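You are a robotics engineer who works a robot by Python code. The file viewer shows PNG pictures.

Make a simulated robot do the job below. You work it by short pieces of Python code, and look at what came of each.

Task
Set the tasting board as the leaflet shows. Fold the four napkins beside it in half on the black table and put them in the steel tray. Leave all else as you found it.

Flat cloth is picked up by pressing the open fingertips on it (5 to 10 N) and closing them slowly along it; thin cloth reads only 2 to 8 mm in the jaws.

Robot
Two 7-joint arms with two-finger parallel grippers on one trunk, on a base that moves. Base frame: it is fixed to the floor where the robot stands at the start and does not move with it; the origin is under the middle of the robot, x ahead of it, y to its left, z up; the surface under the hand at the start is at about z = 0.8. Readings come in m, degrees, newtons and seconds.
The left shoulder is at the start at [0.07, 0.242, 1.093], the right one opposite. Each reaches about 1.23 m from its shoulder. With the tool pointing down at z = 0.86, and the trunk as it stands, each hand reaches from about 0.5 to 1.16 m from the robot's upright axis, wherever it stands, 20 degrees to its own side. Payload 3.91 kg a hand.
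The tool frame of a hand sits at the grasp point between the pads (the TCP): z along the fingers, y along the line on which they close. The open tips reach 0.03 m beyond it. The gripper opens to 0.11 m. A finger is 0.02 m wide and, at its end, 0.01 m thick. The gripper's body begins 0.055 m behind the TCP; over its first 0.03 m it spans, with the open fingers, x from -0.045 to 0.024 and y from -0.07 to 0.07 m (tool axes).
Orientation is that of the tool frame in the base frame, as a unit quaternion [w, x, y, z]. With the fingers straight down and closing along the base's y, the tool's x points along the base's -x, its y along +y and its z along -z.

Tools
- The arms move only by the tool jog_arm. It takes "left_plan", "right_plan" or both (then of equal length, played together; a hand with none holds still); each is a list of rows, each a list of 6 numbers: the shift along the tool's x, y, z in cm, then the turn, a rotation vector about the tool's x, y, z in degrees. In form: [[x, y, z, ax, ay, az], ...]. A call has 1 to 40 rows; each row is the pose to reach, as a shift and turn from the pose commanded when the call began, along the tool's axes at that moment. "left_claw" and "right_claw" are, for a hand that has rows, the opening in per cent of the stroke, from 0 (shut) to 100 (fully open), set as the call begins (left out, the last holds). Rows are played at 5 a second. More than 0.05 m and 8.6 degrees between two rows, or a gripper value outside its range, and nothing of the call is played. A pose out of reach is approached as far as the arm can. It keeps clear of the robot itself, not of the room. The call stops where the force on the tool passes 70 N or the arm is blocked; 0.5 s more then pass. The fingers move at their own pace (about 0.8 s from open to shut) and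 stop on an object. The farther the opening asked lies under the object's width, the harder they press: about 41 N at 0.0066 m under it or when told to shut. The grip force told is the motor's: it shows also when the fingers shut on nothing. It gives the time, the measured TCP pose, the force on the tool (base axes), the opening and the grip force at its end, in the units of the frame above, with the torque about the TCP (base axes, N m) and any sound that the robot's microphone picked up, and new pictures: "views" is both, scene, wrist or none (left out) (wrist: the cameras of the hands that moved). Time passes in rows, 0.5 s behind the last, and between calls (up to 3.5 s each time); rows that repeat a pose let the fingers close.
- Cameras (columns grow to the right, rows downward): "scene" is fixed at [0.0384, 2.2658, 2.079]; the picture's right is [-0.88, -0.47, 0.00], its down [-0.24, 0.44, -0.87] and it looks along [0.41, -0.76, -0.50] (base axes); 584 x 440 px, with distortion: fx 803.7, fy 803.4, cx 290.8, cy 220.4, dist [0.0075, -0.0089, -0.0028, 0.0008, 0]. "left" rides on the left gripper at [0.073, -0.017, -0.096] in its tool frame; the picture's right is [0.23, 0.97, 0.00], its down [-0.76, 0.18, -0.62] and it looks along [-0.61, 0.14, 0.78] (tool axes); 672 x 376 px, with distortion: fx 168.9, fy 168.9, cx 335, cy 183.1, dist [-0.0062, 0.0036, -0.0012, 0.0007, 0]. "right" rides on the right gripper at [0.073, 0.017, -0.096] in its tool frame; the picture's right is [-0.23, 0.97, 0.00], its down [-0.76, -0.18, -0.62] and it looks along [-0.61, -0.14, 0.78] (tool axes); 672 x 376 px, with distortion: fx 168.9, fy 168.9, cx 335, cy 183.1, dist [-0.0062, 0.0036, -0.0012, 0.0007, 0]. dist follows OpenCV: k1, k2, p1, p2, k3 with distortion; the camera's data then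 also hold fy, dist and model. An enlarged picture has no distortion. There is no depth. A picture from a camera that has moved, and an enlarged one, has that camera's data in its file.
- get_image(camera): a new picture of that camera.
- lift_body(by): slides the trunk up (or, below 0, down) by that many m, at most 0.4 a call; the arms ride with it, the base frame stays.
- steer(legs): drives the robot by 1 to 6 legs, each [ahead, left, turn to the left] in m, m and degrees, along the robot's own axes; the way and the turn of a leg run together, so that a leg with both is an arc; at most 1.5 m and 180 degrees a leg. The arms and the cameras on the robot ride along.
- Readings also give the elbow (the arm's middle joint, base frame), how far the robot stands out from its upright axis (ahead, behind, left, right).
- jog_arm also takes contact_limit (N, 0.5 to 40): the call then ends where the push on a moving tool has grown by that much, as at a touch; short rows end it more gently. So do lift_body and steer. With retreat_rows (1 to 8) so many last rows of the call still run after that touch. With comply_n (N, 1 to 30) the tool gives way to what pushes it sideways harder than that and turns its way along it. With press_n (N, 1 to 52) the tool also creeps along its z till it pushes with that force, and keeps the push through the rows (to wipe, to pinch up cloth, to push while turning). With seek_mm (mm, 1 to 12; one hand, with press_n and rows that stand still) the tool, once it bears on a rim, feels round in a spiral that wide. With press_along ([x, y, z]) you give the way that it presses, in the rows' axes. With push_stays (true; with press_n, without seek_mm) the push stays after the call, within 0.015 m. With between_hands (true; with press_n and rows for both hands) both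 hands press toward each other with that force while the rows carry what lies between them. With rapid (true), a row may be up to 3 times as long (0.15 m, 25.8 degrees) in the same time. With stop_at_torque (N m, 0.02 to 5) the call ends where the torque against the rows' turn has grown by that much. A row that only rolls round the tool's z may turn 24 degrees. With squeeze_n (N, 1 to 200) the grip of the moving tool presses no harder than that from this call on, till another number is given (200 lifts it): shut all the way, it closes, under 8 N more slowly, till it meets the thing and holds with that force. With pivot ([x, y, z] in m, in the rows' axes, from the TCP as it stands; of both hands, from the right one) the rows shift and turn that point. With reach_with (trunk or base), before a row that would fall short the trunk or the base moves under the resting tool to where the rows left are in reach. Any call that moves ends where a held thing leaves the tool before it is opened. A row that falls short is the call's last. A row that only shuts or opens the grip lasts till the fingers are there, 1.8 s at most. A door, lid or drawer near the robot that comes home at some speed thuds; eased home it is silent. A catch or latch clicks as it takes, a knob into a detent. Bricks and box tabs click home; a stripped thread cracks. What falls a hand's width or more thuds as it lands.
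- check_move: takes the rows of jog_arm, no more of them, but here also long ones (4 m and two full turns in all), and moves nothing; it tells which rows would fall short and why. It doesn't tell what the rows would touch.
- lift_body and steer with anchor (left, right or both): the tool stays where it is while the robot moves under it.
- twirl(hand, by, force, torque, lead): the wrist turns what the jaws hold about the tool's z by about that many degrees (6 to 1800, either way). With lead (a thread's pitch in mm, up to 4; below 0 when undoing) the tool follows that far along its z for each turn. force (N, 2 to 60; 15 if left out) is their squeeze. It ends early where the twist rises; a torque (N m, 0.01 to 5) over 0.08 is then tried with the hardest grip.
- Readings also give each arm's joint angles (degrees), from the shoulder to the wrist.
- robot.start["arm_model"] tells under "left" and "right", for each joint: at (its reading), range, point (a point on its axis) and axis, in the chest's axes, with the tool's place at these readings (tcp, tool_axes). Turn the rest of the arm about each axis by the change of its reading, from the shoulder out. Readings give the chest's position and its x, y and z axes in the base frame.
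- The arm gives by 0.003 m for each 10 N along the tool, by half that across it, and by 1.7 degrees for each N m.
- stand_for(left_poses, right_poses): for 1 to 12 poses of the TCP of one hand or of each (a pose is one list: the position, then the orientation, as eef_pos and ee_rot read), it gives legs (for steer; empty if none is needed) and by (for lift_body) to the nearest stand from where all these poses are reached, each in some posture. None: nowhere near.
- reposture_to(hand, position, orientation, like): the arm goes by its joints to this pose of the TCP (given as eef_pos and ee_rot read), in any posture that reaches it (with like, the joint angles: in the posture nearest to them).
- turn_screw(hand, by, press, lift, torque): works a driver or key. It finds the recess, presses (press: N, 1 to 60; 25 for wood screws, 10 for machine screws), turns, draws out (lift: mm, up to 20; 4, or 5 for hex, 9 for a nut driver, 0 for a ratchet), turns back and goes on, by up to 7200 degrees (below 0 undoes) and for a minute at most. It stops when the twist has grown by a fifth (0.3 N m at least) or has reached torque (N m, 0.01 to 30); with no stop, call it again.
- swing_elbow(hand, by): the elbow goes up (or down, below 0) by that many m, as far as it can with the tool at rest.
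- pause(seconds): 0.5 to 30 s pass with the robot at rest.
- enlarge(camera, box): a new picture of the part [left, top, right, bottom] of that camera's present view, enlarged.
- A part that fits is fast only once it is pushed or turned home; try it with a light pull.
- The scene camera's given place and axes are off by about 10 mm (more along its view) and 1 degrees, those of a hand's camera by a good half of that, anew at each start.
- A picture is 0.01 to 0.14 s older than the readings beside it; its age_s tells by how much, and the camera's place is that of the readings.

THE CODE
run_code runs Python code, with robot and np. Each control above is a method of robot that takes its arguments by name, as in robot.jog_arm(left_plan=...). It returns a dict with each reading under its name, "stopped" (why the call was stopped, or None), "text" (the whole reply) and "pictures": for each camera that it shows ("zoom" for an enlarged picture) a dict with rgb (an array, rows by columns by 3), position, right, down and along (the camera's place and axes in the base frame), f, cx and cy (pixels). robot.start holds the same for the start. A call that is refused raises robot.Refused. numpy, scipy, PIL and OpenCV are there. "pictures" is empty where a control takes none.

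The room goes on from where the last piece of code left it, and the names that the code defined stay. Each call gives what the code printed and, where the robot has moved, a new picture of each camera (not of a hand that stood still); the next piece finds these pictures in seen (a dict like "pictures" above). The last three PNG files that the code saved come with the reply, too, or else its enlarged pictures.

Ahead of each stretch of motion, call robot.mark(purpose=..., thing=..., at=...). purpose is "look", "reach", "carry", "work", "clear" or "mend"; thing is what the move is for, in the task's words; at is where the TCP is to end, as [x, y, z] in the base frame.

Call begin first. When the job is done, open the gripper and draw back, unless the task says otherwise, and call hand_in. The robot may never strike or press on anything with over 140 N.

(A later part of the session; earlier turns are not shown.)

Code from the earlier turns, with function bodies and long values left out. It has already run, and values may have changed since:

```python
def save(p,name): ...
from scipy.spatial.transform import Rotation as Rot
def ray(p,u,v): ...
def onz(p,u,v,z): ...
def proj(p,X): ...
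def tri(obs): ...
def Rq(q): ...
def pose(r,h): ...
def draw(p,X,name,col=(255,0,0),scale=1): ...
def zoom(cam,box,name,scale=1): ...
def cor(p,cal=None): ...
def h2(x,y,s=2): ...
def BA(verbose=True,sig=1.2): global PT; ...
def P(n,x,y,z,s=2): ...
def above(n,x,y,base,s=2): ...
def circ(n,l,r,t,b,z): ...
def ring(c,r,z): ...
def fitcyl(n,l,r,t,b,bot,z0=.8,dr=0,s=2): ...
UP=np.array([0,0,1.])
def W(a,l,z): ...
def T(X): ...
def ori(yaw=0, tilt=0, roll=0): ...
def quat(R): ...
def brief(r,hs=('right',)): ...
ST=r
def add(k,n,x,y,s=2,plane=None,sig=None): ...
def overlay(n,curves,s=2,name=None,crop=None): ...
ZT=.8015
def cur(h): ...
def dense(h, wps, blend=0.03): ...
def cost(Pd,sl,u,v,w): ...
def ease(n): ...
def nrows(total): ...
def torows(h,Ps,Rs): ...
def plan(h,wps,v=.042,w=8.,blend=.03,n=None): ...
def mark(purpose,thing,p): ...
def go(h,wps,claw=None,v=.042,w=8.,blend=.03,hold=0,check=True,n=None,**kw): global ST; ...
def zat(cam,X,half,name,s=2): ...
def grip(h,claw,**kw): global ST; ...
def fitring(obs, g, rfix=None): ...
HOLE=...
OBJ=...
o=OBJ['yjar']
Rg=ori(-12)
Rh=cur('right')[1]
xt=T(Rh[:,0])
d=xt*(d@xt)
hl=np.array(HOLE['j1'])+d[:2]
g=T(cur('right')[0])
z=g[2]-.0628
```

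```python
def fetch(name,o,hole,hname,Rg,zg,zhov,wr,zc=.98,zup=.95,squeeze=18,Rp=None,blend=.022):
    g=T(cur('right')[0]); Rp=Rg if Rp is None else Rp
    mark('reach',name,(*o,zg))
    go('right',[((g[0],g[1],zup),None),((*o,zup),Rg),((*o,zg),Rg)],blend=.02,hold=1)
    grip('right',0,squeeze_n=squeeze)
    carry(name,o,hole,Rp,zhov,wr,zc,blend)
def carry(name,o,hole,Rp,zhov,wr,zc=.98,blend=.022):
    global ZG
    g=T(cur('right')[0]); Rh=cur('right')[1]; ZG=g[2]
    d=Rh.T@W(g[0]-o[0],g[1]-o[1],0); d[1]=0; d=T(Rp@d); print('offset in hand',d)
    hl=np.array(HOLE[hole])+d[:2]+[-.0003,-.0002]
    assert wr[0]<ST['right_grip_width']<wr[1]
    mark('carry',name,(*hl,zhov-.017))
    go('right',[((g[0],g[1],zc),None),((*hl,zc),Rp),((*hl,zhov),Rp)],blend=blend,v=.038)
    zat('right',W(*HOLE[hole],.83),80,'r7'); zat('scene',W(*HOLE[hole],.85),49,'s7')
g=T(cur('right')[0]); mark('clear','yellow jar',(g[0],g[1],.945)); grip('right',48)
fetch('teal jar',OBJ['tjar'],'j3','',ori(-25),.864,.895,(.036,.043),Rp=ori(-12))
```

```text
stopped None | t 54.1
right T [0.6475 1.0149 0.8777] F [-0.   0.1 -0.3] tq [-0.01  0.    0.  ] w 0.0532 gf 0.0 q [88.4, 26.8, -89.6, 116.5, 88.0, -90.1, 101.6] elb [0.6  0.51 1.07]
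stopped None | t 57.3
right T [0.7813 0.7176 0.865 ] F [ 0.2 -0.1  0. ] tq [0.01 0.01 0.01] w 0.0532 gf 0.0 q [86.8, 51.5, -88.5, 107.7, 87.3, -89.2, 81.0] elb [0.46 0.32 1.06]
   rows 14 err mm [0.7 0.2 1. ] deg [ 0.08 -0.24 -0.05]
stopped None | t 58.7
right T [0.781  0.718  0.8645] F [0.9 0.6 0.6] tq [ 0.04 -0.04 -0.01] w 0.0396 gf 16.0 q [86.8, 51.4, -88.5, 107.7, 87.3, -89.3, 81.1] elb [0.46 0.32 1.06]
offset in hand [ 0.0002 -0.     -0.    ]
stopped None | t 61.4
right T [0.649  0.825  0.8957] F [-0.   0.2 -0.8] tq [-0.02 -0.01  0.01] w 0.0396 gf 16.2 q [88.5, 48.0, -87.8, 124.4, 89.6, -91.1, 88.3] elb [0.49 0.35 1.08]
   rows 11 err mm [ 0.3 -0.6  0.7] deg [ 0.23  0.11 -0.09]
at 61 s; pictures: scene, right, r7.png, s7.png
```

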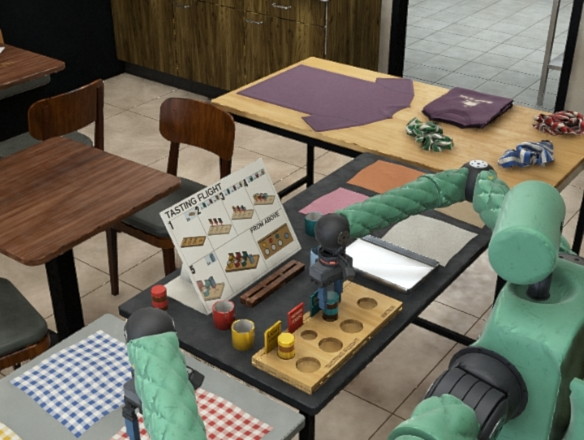

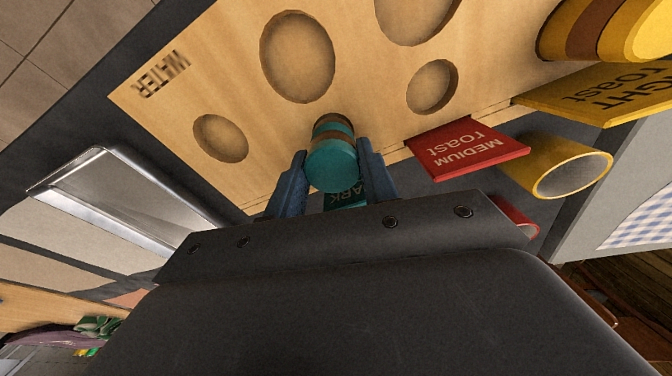

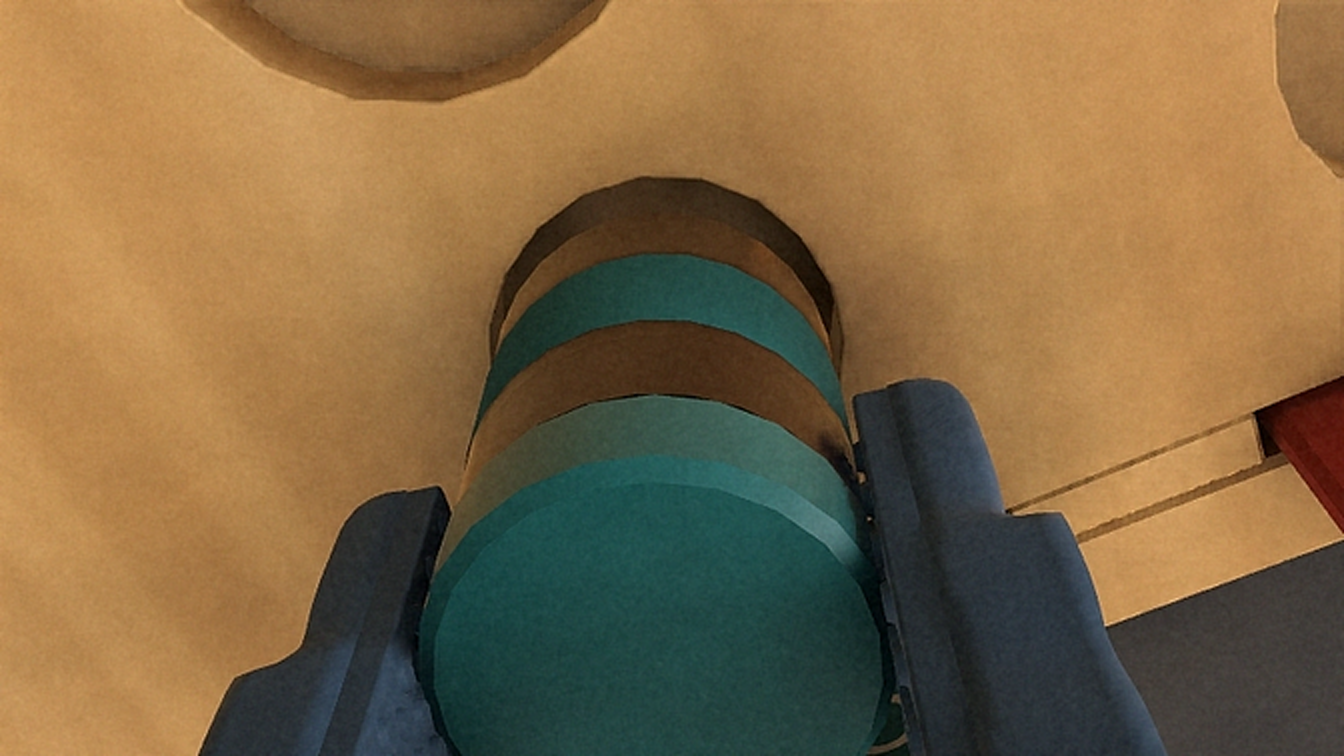

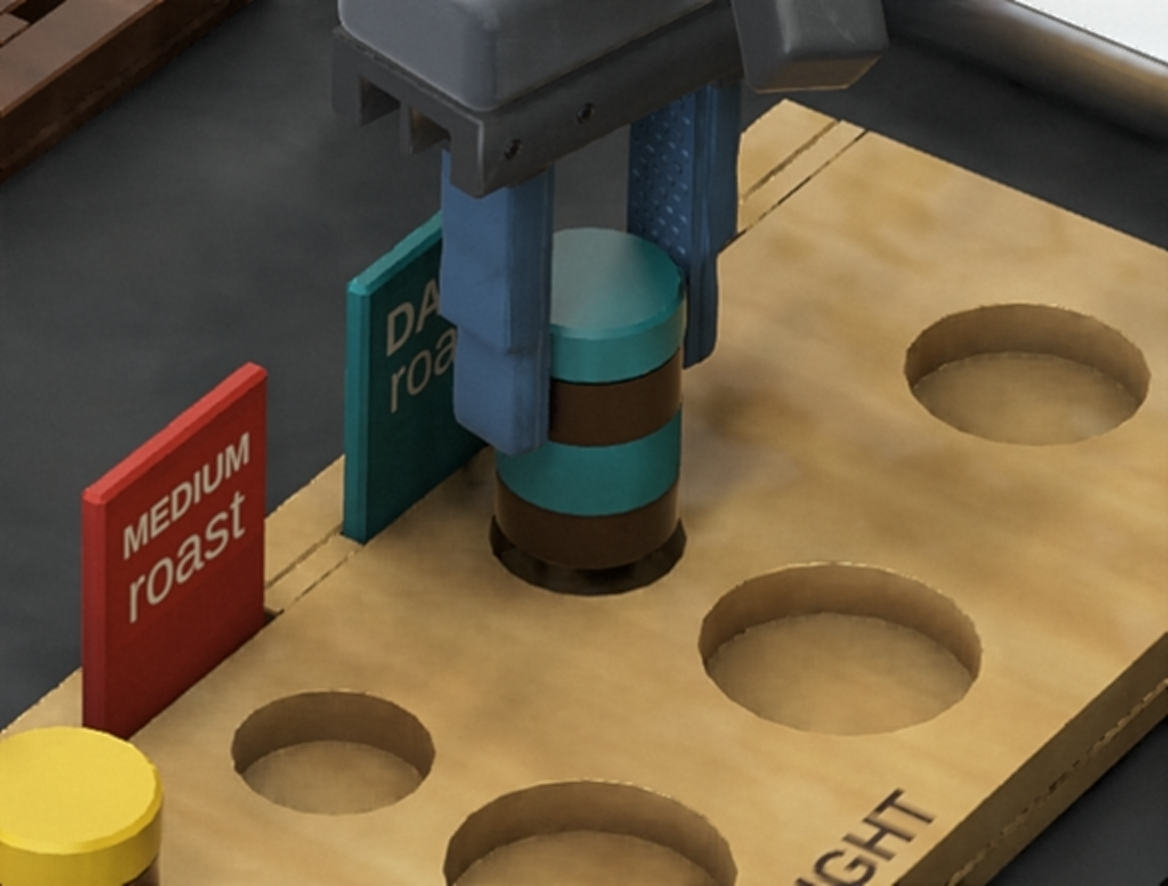

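```python
def lower(dx=0,dy=0,depth=.024):
    g=T(cur('right')[0])
    go('right',[((g[0]+dx,g[1]+dy,g[2]-.003),None),((g[0]+dx,g[1]+dy,g[2]-depth),None)],v=.005,blend=.001,contact_limit=4)
    print('rise over pick-up height',T(cur('right')[0])[2]-ZG)
lower(-.0005,0)
def boxpts(x,y,z,n=5): return np.stack(np.meshgrid(np.linspace(*x,n),np.linspace(*y,n),np.linspace(*z,n)),-1).reshape(-1,3)
def handpts(h,w):
    cyl=np.array([[.047*np.cos(a),.047*np.sin(a),z] for a in np.linspace(0,6.28,12) for z in np.linspace(-.24,-.11,6)])
    s=1 if h=='right' else -1
    return np.vstack([boxpts((-.045,.024),(-.07,.07),(-.115,-.055),7),boxpts((-.065,-.03),(-.02,.02),(-.115,-.07),3),boxpts((.04,.10),(s*.017-.022,s*.017+.022),(-.135,-.08),3),cyl,boxpts((-.01,.01),(w/2,w/2+.017),(-.055,.03),3),boxpts((-.01,.01),(-w/2-.017,-w/2),(-.055,.03),3)])
def leafdist(X):
    Q=T(X); u=np.array([.149,.264]); Ln=np.linalg.norm(u); u/=Ln
    d=Q[:,[0,2]]-[.934,.80]; s=np.clip(d@u,0,Ln); e=np.linalg.norm(d-np.outer(s,u),axis=1); dl=np.maximum(0,np.maximum(.562-Q[:,1],Q[:,1]-.988))
    return np.hypot(e,dl).min()
def clear(h,wps,w,blend=.03):
    Pd,sl,u=dense(h,wps,blend); H=handpts(h,w); Rs=sl(u).as_matrix()
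    D=[leafdist(p+H@R.T) for p,R in zip(Pd,Rs)]; i=np.argmin(D); print('leaflet clearance',D[i].round(4),'at',T(Pd[i]),'lowest',min((p+H@R.T)[:,2].min() for p,R in zip(Pd,Rs)).round(3))
g=T(cur('right')[0]); Rr=ori(-62,42); zt=T(Rr[:,2])
o=np.array([*OBJ['rjar'],.846]); tcp=o-zt*.012; pre=tcp-zt*.07+[0,0,.01]
wps=[((g[0],g[1],.96),None),((.85,1.07,.975),ori(-48,30)),(pre,Rr),(tcp,Rr)]
print(tcp,pre); clear('right',wps,.06); c=go('right',wps,check='only')
```

```text
stopped stopped in row 7 (right hand): the force on the tool changed by as much as was asked; the commanded pose now lies on the row's line, as far along as the tool got | t 63.2
right T [0.6493 0.8253 0.8782] F [ 0.3 -0.3  0.5] tq [-0.01 -0.04 -0.01] w 0.0396 gf 16.3 q [87.1, 47.9, -88.3, 124.3, 88.0, -90.4, 88.2] elb [0.49 0.35 1.07]
   rows 7 err mm [0.8 0.2 6.5] deg [0. 0. 0.]
rise over pick-up height 0.013699999999999934
[1.0512 1.0481 0.8549] [1.0292 1.0894 0.9169]
leaflet clearance 0.0337 at [1.0512 1.0481 0.8549] lowest 0.826
18 every row is in reach
at 63 s; pictures: scene, right
```

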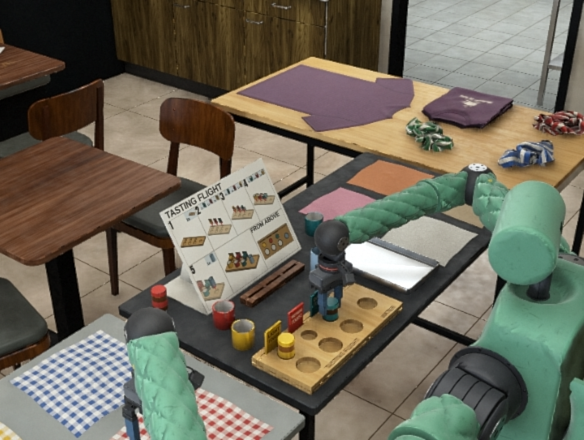

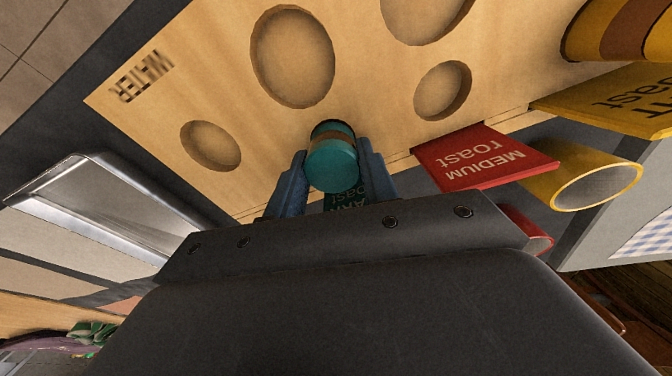

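```python
g=T(cur('right')[0]); mark('clear','teal jar',(g[0],g[1],.945)); grip('right',52)
g=T(cur('right')[0]); Rr=ori(-62,38); zt=T(Rr[:,2])
o=np.array([*OBJ['rjar'],.848]); tcp=o-zt*.010; pre=tcp-zt*.05+[0,0,.008]
wps=[((g[0],g[1],.965),None),((.85,1.07,.975),ori(-48,28)),(pre-zt*.03+[0,0,.01],Rr),(pre,Rr)]
clear('right',wps+[(tcp,Rr)],.06)
mark('reach','red jar',tcp)
go('right',wps,blend=.03)
zat('right',W(*o),70,'r7'); zat('scene',W(*o),49,'s7')
```

```text
stopped None | t 64.0
right T [0.6484 0.8248 0.8779] F [0.1 0.1 0.1] tq [-0.02  0.01  0.  ] w 0.0576 gf 0.2 q [87.1, 48.0, -88.3, 124.4, 88.0, -90.4, 88.3] elb [0.49 0.35 1.07]
leaflet clearance 0.0273 at [1.0521 1.0464 0.8559] lowest 0.826
stopped None | t 68.5
right T [1.0362 1.0747 0.9051] F [-0.3 -0.8 -0.6] tq [ 0.03 -0.09  0.04] w 0.0576 gf 0.0 q [93.8, -4.9, -101.9, 48.0, 65.8, -98.4, 113.0] elb [0.63 0.81 1.11]
   rows 17 err mm [-1.4  1.1  1.8] deg [-0.01 -0.17  0.35]
at 69 s; pictures: scene, right, r7.png, s7.png
```

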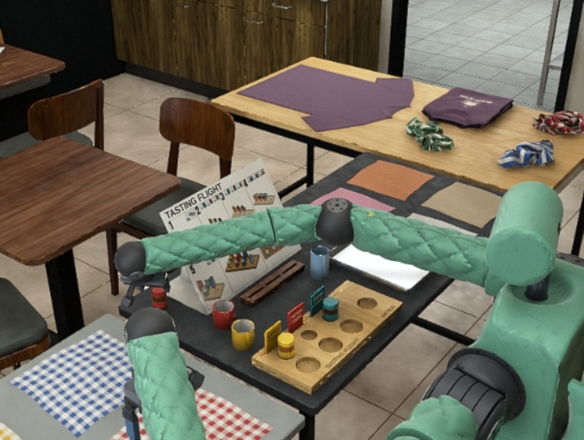

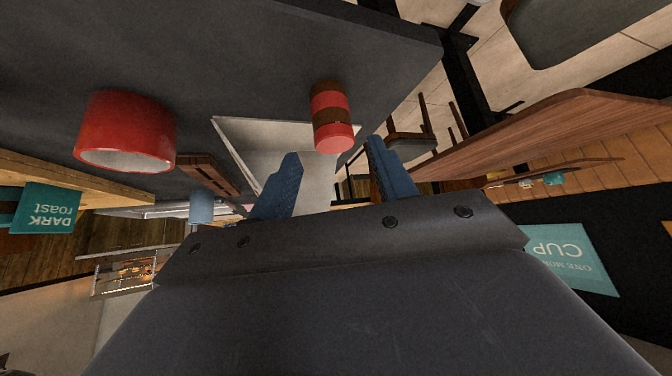

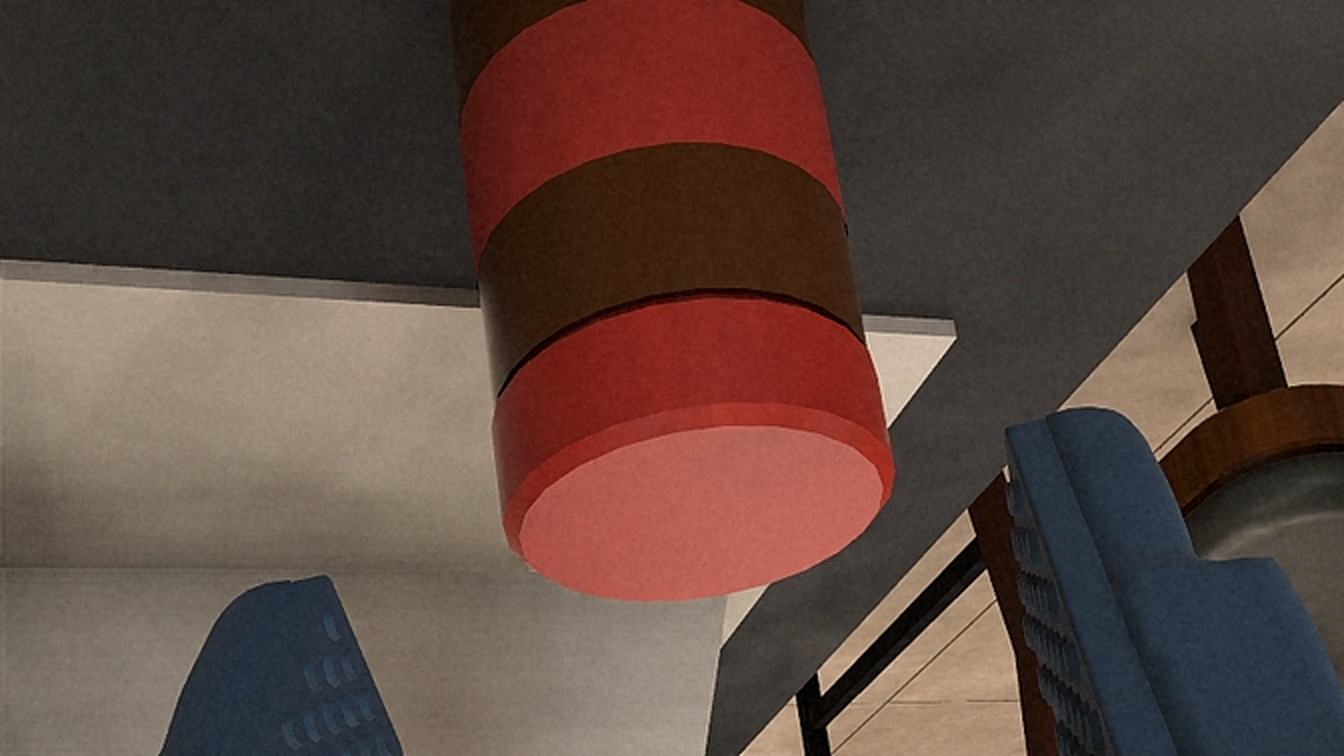

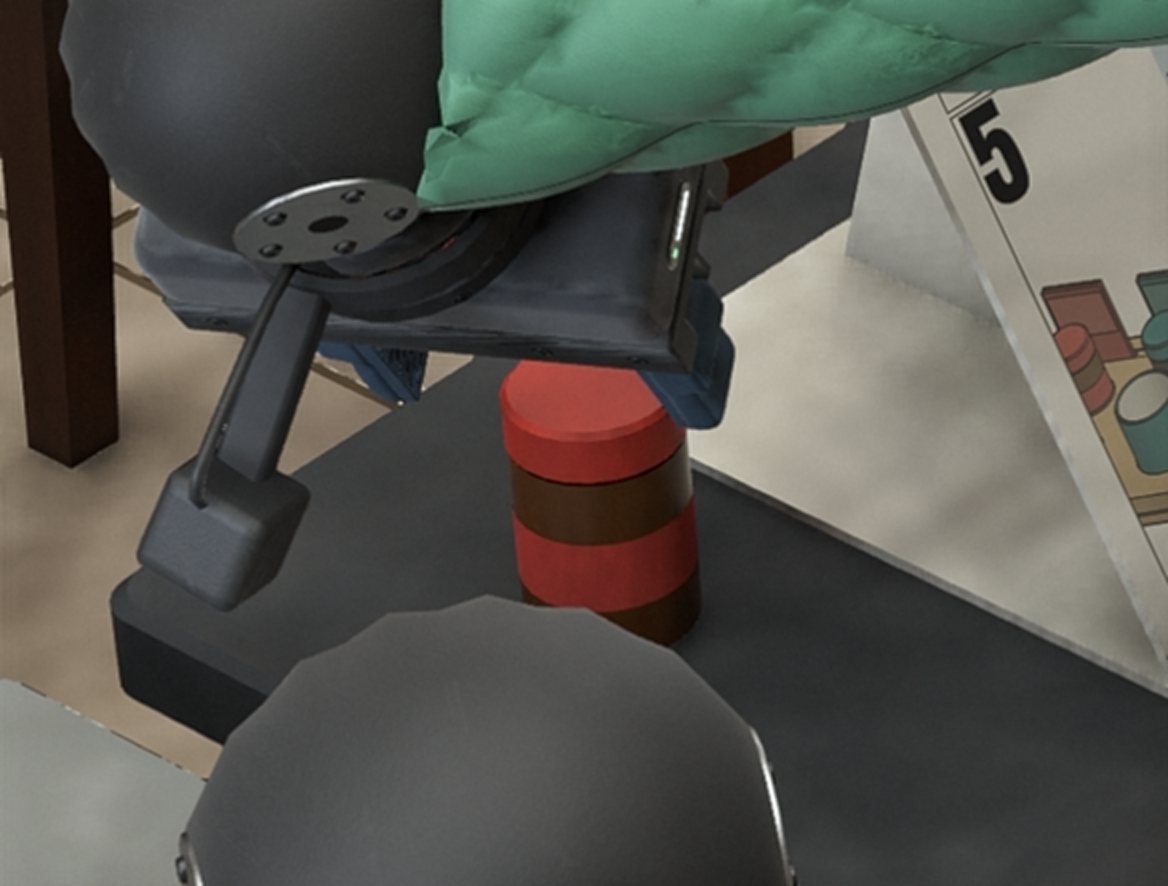

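```python
f=fitring([('r7',520,883,425,601),('rc',69,267,581,671),('scup',108,241,140,217)],(1.055,1.041,.8625)); print(f)
print(fitring([('r7',520,883,425,601),('rc',69,267,581,671)],(1.055,1.041,.8625)))
o=np.array([f[0][0],f[0][1],.848]); assert np.linalg.norm(o[:2]-OBJ['rjar'])<.003
tcp=o-zt*.010
go('right',[(tcp,Rr)],v=.02,hold=1)
grip('right',0,squeeze_n=20)
t,Rh=cur('right'); rel=Rh.T@(W(o[0],o[1],ZT)-t); upT=Rh.T@UP; print('jar bottom in tool',rel,upT)
rel-=np.array([0,1,0])*(rel[1]-upT[1]*(ZT-.848))
Rp=Rot.from_euler('z',56,degrees=True).as_matrix()@Rh
hov=np.array([HOLE['j2'][0]-.0003,HOLE['j2'][1]-.0002,.8325])-T(Rp@rel); print(hov)
g=T(t)
wps=[(g+[0,.004,.03],None),((1.0,1.075,.96),Rot.from_euler('z',6,degrees=True).as_matrix()@Rh),((.88,1.06,.975),Rot.from_euler('z',22,degrees=True).as_matrix()@Rh),((hov[0],hov[1],.975),Rp),(hov,Rp)]
clear('right',wps,.04,.022); c=go('right',wps,check='only',blend=.022,v=.038)
```

```text
(array([1.0548, 1.0409, 0.8635]), np.float64(0.0187), array([-3. , -0.9, -3.3, -3.4, -3.3, -9.2,  3. ,  4.7, -1. , -0.9,  3. ,  1. ]))
(array([1.0547, 1.041 , 0.8635]), np.float64(0.0187), array([-2.7, -0.9, -3.8, -3.9, -2.7, -8.8,  3.3,  4.9]))
stopped None | t 70.6
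right T [1.0522 1.0473 0.8552] F [-0.4 -1.  -0.5] tq [ 0.06 -0.09  0.05] w 0.0576 gf 0.0 q [90.3, -4.2, -102.8, 45.6, 63.8, -95.2, 112.6] elb [0.64 0.8  1.09]
   rows 6 err mm [ 0.4  0.9 -0.7] deg [-0.12 -0.   -0.33]
stopped None | t 71.9
right T [1.0518 1.0471 0.8559] F [ 0.5 -0.8  2. ] tq [ 0.02 -0.08  0.06] w 0.0404 gf 19.8 q [90.3, -4.1, -102.8, 45.8, 63.7, -95.2, 112.8] elb [0.64 0.8  1.09]
jar bottom in tool [ 0.0282 -0.0004  0.047 ] [-0.6184  0.0033 -0.7858]
[0.6417 0.9212 0.8869]
leaflet clearance 0.0286 at [1.0518 1.0471 0.8559] lowest 0.826
18 every row is in reach
at 72 s; pictures: scene, right
```

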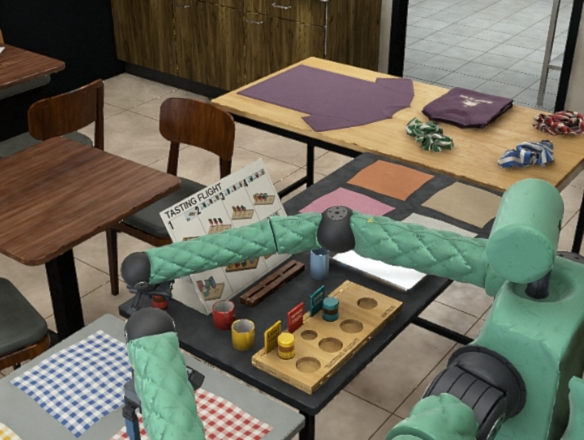

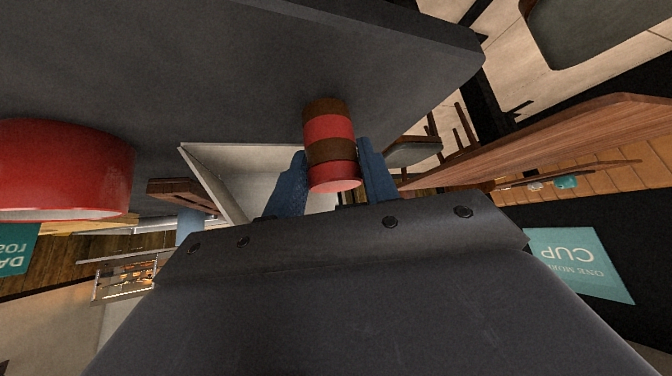

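```python
ZG=g[2]
mark('carry','red jar',(hov[0],hov[1],.87))
go('right',wps,blend=.022,v=.038)
zat('right',W(*HOLE['j2'],.84),90,'r7'); zat('scene',W(*HOLE['j2'],.85),49,'s7')
t,Rh=cur('right'); print(T(t+Rh@rel),T(Rh@upT))
```

```text
stopped None | t 76.5
right T [0.6424 0.9191 0.8882] F [ 0.2  0.1 -1. ] tq [-0.03 -0.02 -0.02] w 0.0402 gf 19.5 q [97.6, 35.5, -104.5, 134.9, 50.3, -89.4, 109.0] elb [0.56 0.44 1.14]
   rows 18 err mm [ 0.7 -2.2  1.3] deg [0.26 0.23 0.33]
[0.649  0.9186 0.8338] [ 0.0039 -0.0046  1.    ]
at 77 s; pictures: scene, right, r7.png, s7.png
```

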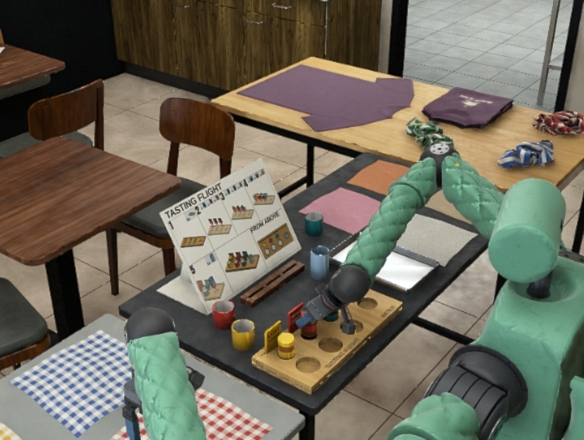

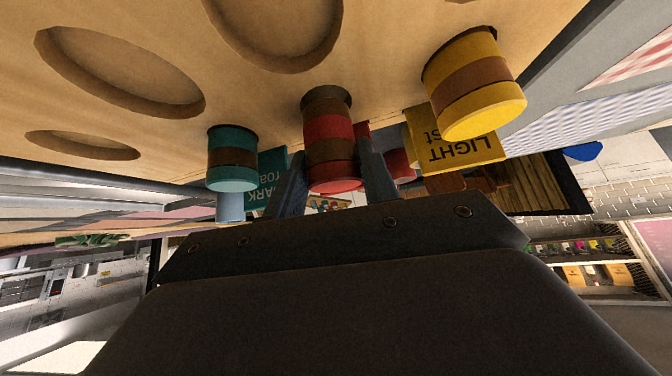

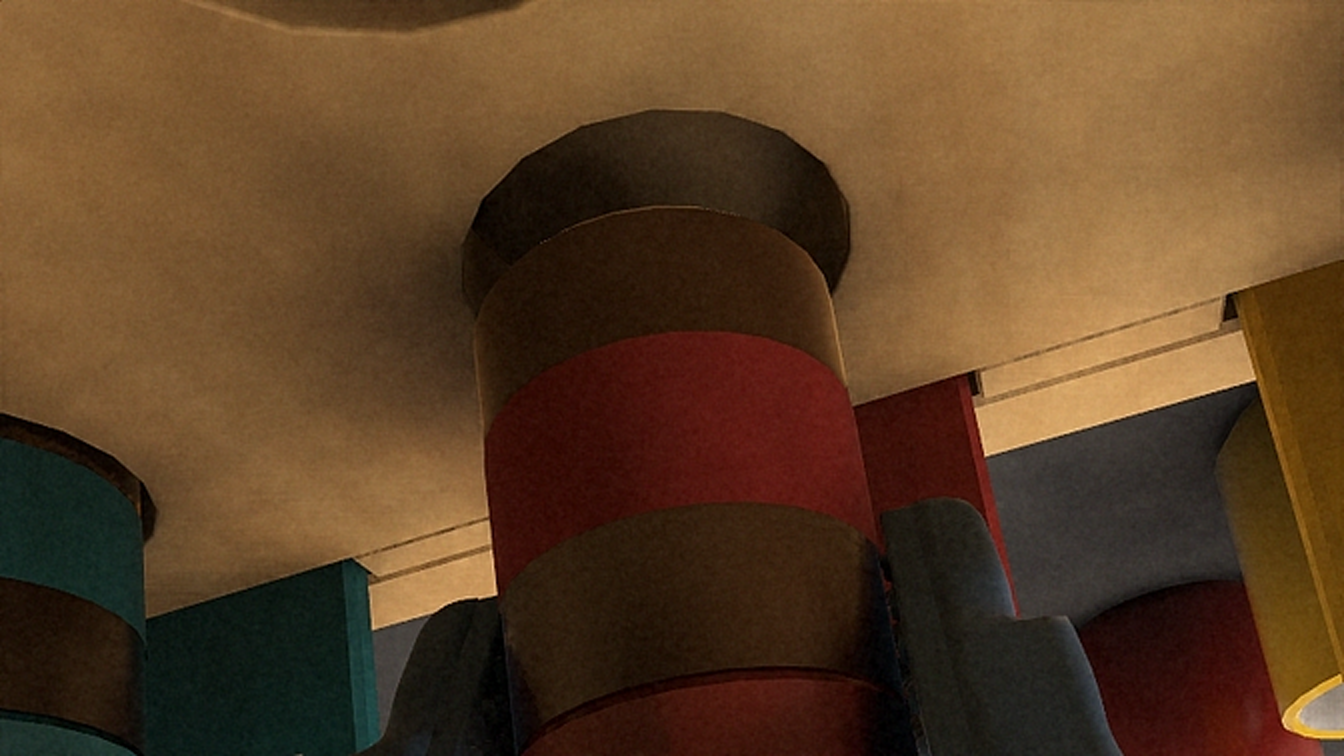

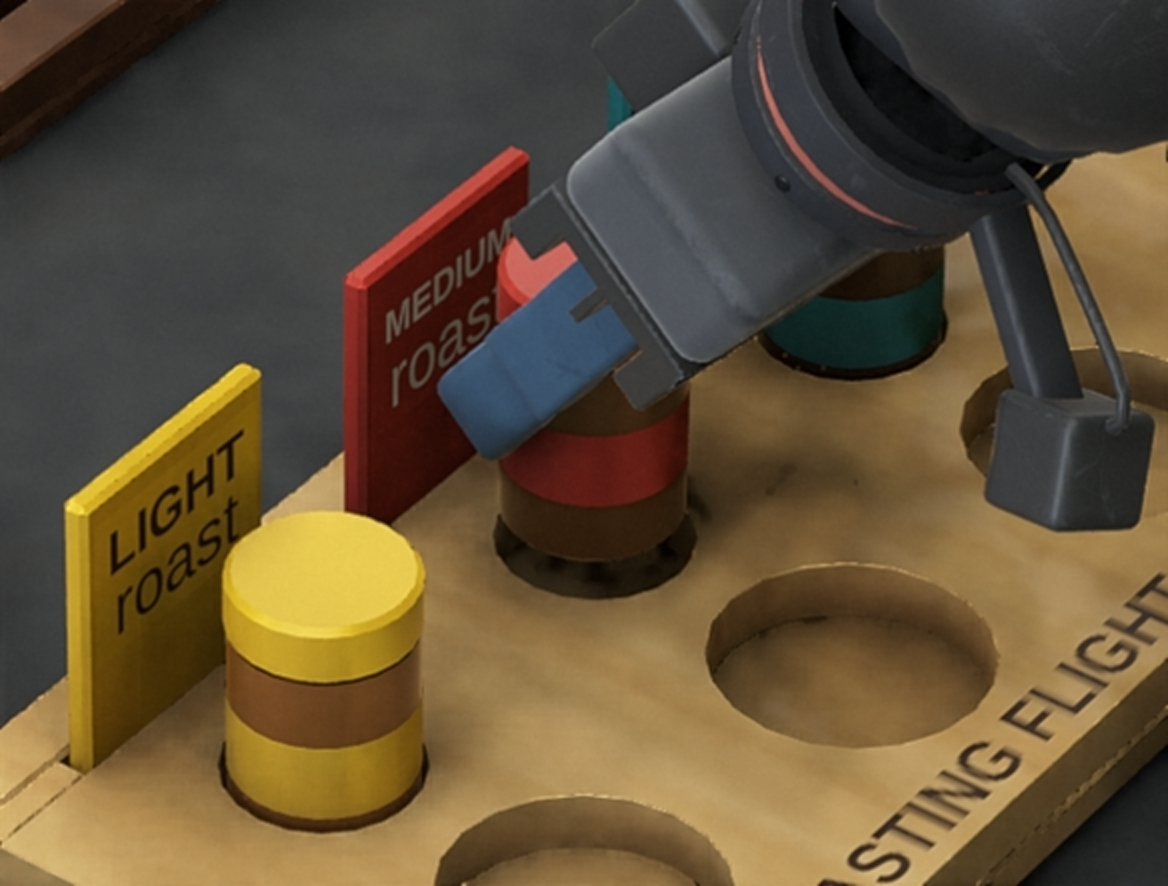

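```python
print('hole',fitring([('r7',461,851,109,None),('s7',494,697,None,598)],(.649,.92,.826)))
print('jar',fitring([('r7',476,832,206,None),('s7',500,686,None,561)],(.649,.92,.833)))
```

```text
hole (array([0.648 , 0.9208, 0.8266]), np.float64(0.0214), array([-0.2,  0.3,  1.3,  0.8,  0.4,  3. ]))
jar (array([0.6503, 0.9188, 0.8332]), np.float64(0.0197), array([ 0.1, -0.1,  0.4, -0. ,  0.4,  0.8]))
at 77 s; pictures: none, as the robot has not moved
```

```python
g=T(cur('right')[0])
go('right',[((g[0]-.0022,g[1]+.002,g[2]-.002),None),((g[0]-.0022,g[1]+.002,g[2]-.025),None)],v=.004,blend=.001,contact_limit=4)
print('rise',T(cur('right')[0])[2]-ZG)
zat('scene',W(*HOLE['j2'],.85),49,'s7')
```

```text
stopped stopped in row 8 (right hand): the force on the tool changed by as much as was asked; the commanded pose now lies on the row's line, as far along as the tool got | t 78.6
right T [0.6401 0.9218 0.8702] F [-0.2  0.6  1.1] tq [-0.06 -0.01 -0.03] w 0.0402 gf 19.9 q [95.9, 34.9, -105.2, 134.7, 48.2, -89.6, 109.8] elb [0.56 0.44 1.13]
   rows 9 err mm [-0.   0.7  7. ] deg [0. 0. 0.]
rise 0.01429999999999998
at 79 s; pictures: scene, right, s7.png
```

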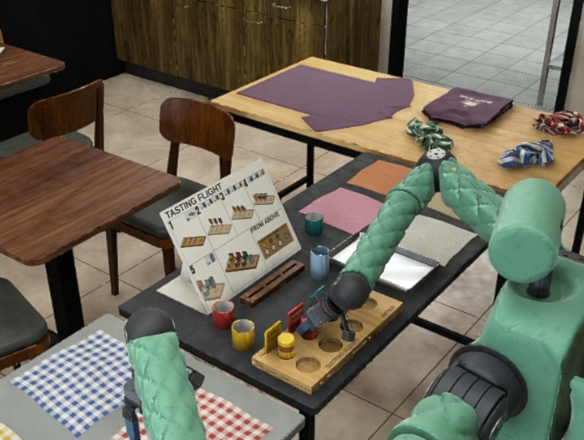

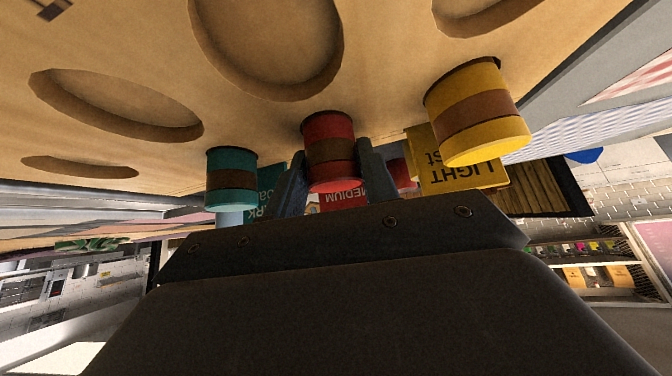

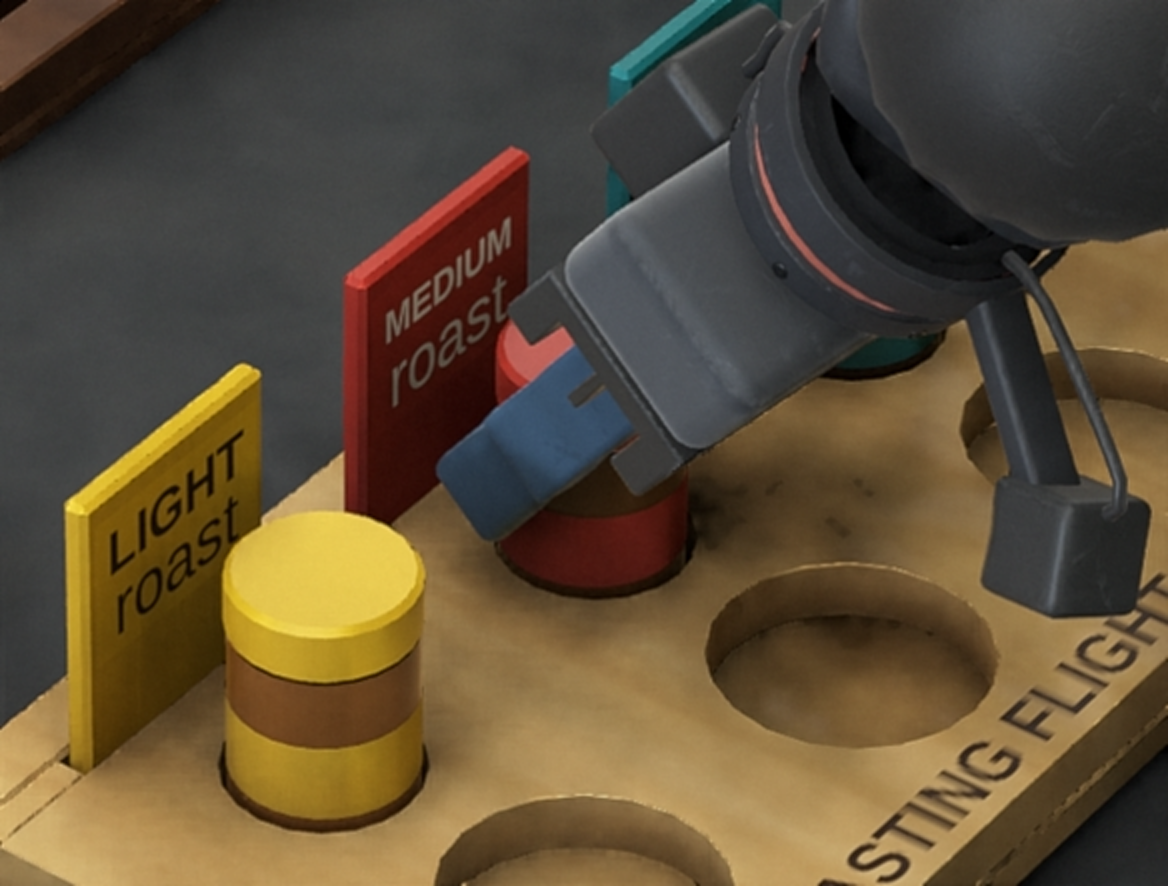

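```python
g=T(cur('right')[0]); mark('clear','red jar',(g[0]-.015,g[1],.95)); grip('right',65)
o=OBJ['ycup']; Rg=ori(0); zg=.863
mark('reach','yellow cup',(*o,zg))
go('right',[((g[0]-.015,g[1],.955),None),((*o,.955),Rg),((*o,zg),Rg)],blend=.025,hold=1)
grip('right',0,squeeze_n=18)
carry('yellow cup',o,'c1',Rg,.894,(.054,.061),zc=.978)
```

```text
stopped None | t 79.4
right T [0.6409 0.9212 0.8698] F [0.3 0.1 0. ] tq [-0.02  0.02 -0.01] w 0.0712 gf 0.0 q [95.9, 35.0, -105.3, 134.6, 48.2, -89.5, 109.7] elb [0.56 0.44 1.13]
stopped None | t 82.2
right T [0.7768 1.0243 0.863 ] F [0.2 0.  0.1] tq [0.01 0.02 0.  ] w 0.0712 gf 0.1 q [91.3, 22.7, -95.3, 98.9, 90.0, -85.0, 76.0] elb [0.61 0.55 1.1 ]
   rows 12 err mm [-0.6  0.5  0. ] deg [-0.23 -0.02  0.04]
stopped None | t 83.3
right T [0.7772 1.0241 0.8627] F [-0.2 -0.2 -0.1] tq [-0.01  0.   -0.01] w 0.0568 gf 15.7 q [91.3, 22.7, -95.3, 98.9, 90.0, -85.0, 75.9] elb [0.61 0.55 1.1 ]
offset in hand [-0.0002  0.      0.    ]
stopped None | t 86.1
right T [0.5818 1.0152 0.8943] F [ 0.1  0.  -1.2] tq [0.   0.02 0.02] w 0.0568 gf 15.4 q [94.1, 26.7, -94.6, 124.0, 91.2, -85.5, 96.9] elb [0.6  0.51 1.13]
   rows 12 err mm [-0.5 -0.1  0.3] deg [ 0.11  0.12 -0.08]
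at 86 s; pictures: scene, right, r7.png, s7.png
```

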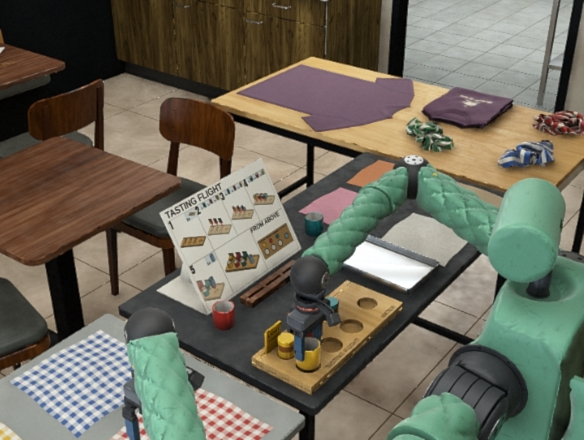

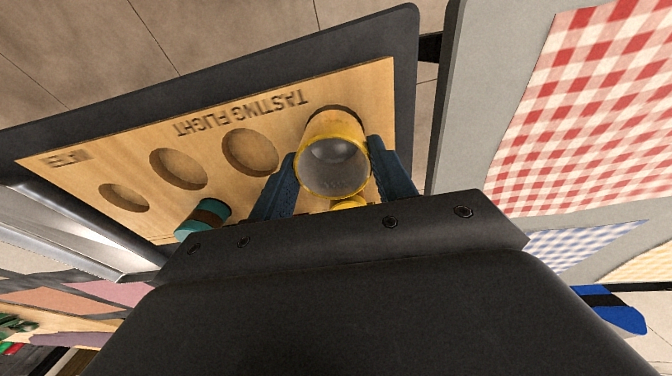

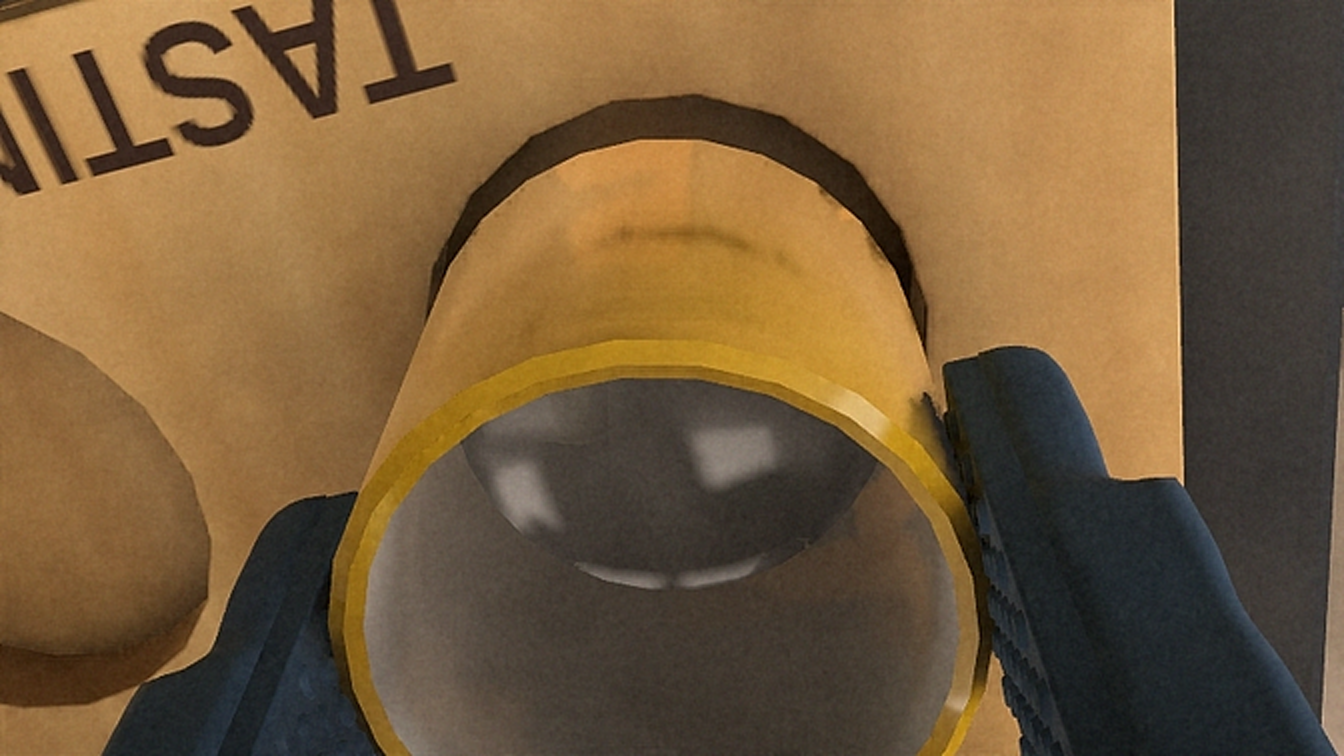

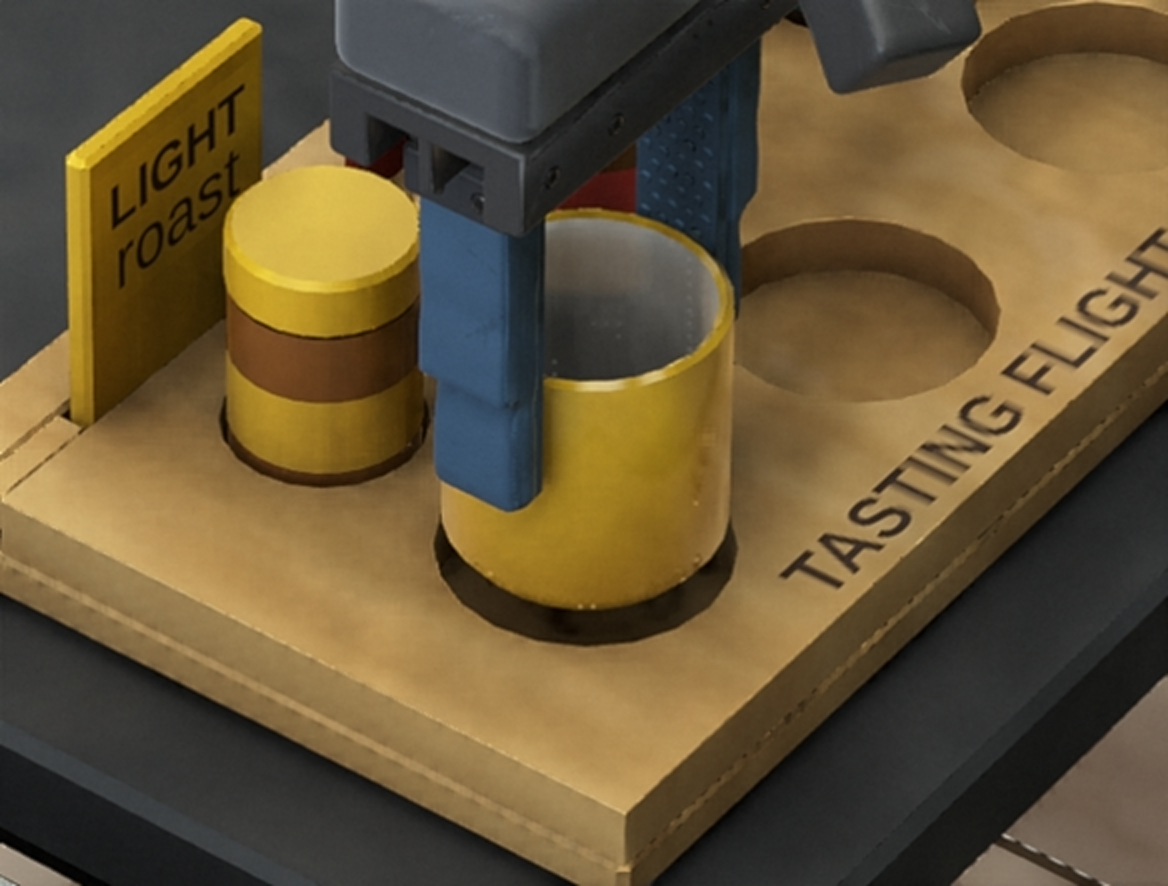

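```python
lower(-.0003,0)
g=T(cur('right')[0])
assert g[2]-ZG<.017
mark('clear','yellow cup',(g[0],g[1],.945)); grip('right',65)
fetch('red cup',OBJ['rcup'],'c2','',ori(0),.863,.894,(.054,.061),zc=.978)
```

```text
stopped stopped in row 7 (right hand): the force on the tool changed by as much as was asked; the commanded pose now lies on the row's line, as far along as the tool got | t 88.0
right T [0.5818 1.0158 0.8767] F [ 0.  -0.2 -1.3] tq [0.03 0.   0.  ] w 0.0568 gf 15.8 q [92.9, 26.6, -95.4, 123.9, 89.5, -84.9, 97.1] elb [0.6  0.51 1.11]
   rows 7 err mm [0.2 0.6 6.4] deg [0. 0. 0.]
rise over pick-up height 0.014000000000000012
stopped None | t 88.5
right T [0.5816 1.0146 0.8765] F [-0.1  0.1  0.1] tq [ 0.   -0.02  0.01] w 0.0716 gf 0.1 q [92.8, 26.7, -95.4, 124.0, 89.5, -84.9, 97.0] elb [0.6  0.51 1.11]
stopped None | t 91.5
right T [0.8717 0.9906 0.8637] F [0.2 0.  0.1] tq [0.   0.02 0.  ] w 0.0716 gf 0.2 q [91.1, 22.0, -94.9, 86.5, 91.1, -85.2, 64.3] elb [0.61 0.55 1.1 ]
   rows 13 err mm [0.5 0.8 0.7] deg [-0.01  0.11 -0.08]
stopped None | t 92.9
right T [0.8713 0.9906 0.8637] F [-0.1 -0.   0. ] tq [-0.03  0.03  0.  ] w 0.0572 gf 15.0 q [91.1, 22.0, -94.9, 86.6, 91.0, -85.2, 64.4] elb [0.61 0.55 1.1 ]
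offset in hand [ 0.0001  0.     -0.    ]
stopped None | t 96.3
right T [0.5821 0.9199 0.8924] F [-0.   0.1 -1. ] tq [-0.01 -0.01 -0.01] w 0.0572 gf 15.4 q [93.3, 38.1, -94.6, 129.4, 89.8, -86.2, 91.1] elb [0.55 0.42 1.12]
   rows 15 err mm [-0.5 -0.6 -1.6] deg [ 0.02 -0.23  0.04]
at 96 s; pictures: scene, right, r7.png, s7.png
```

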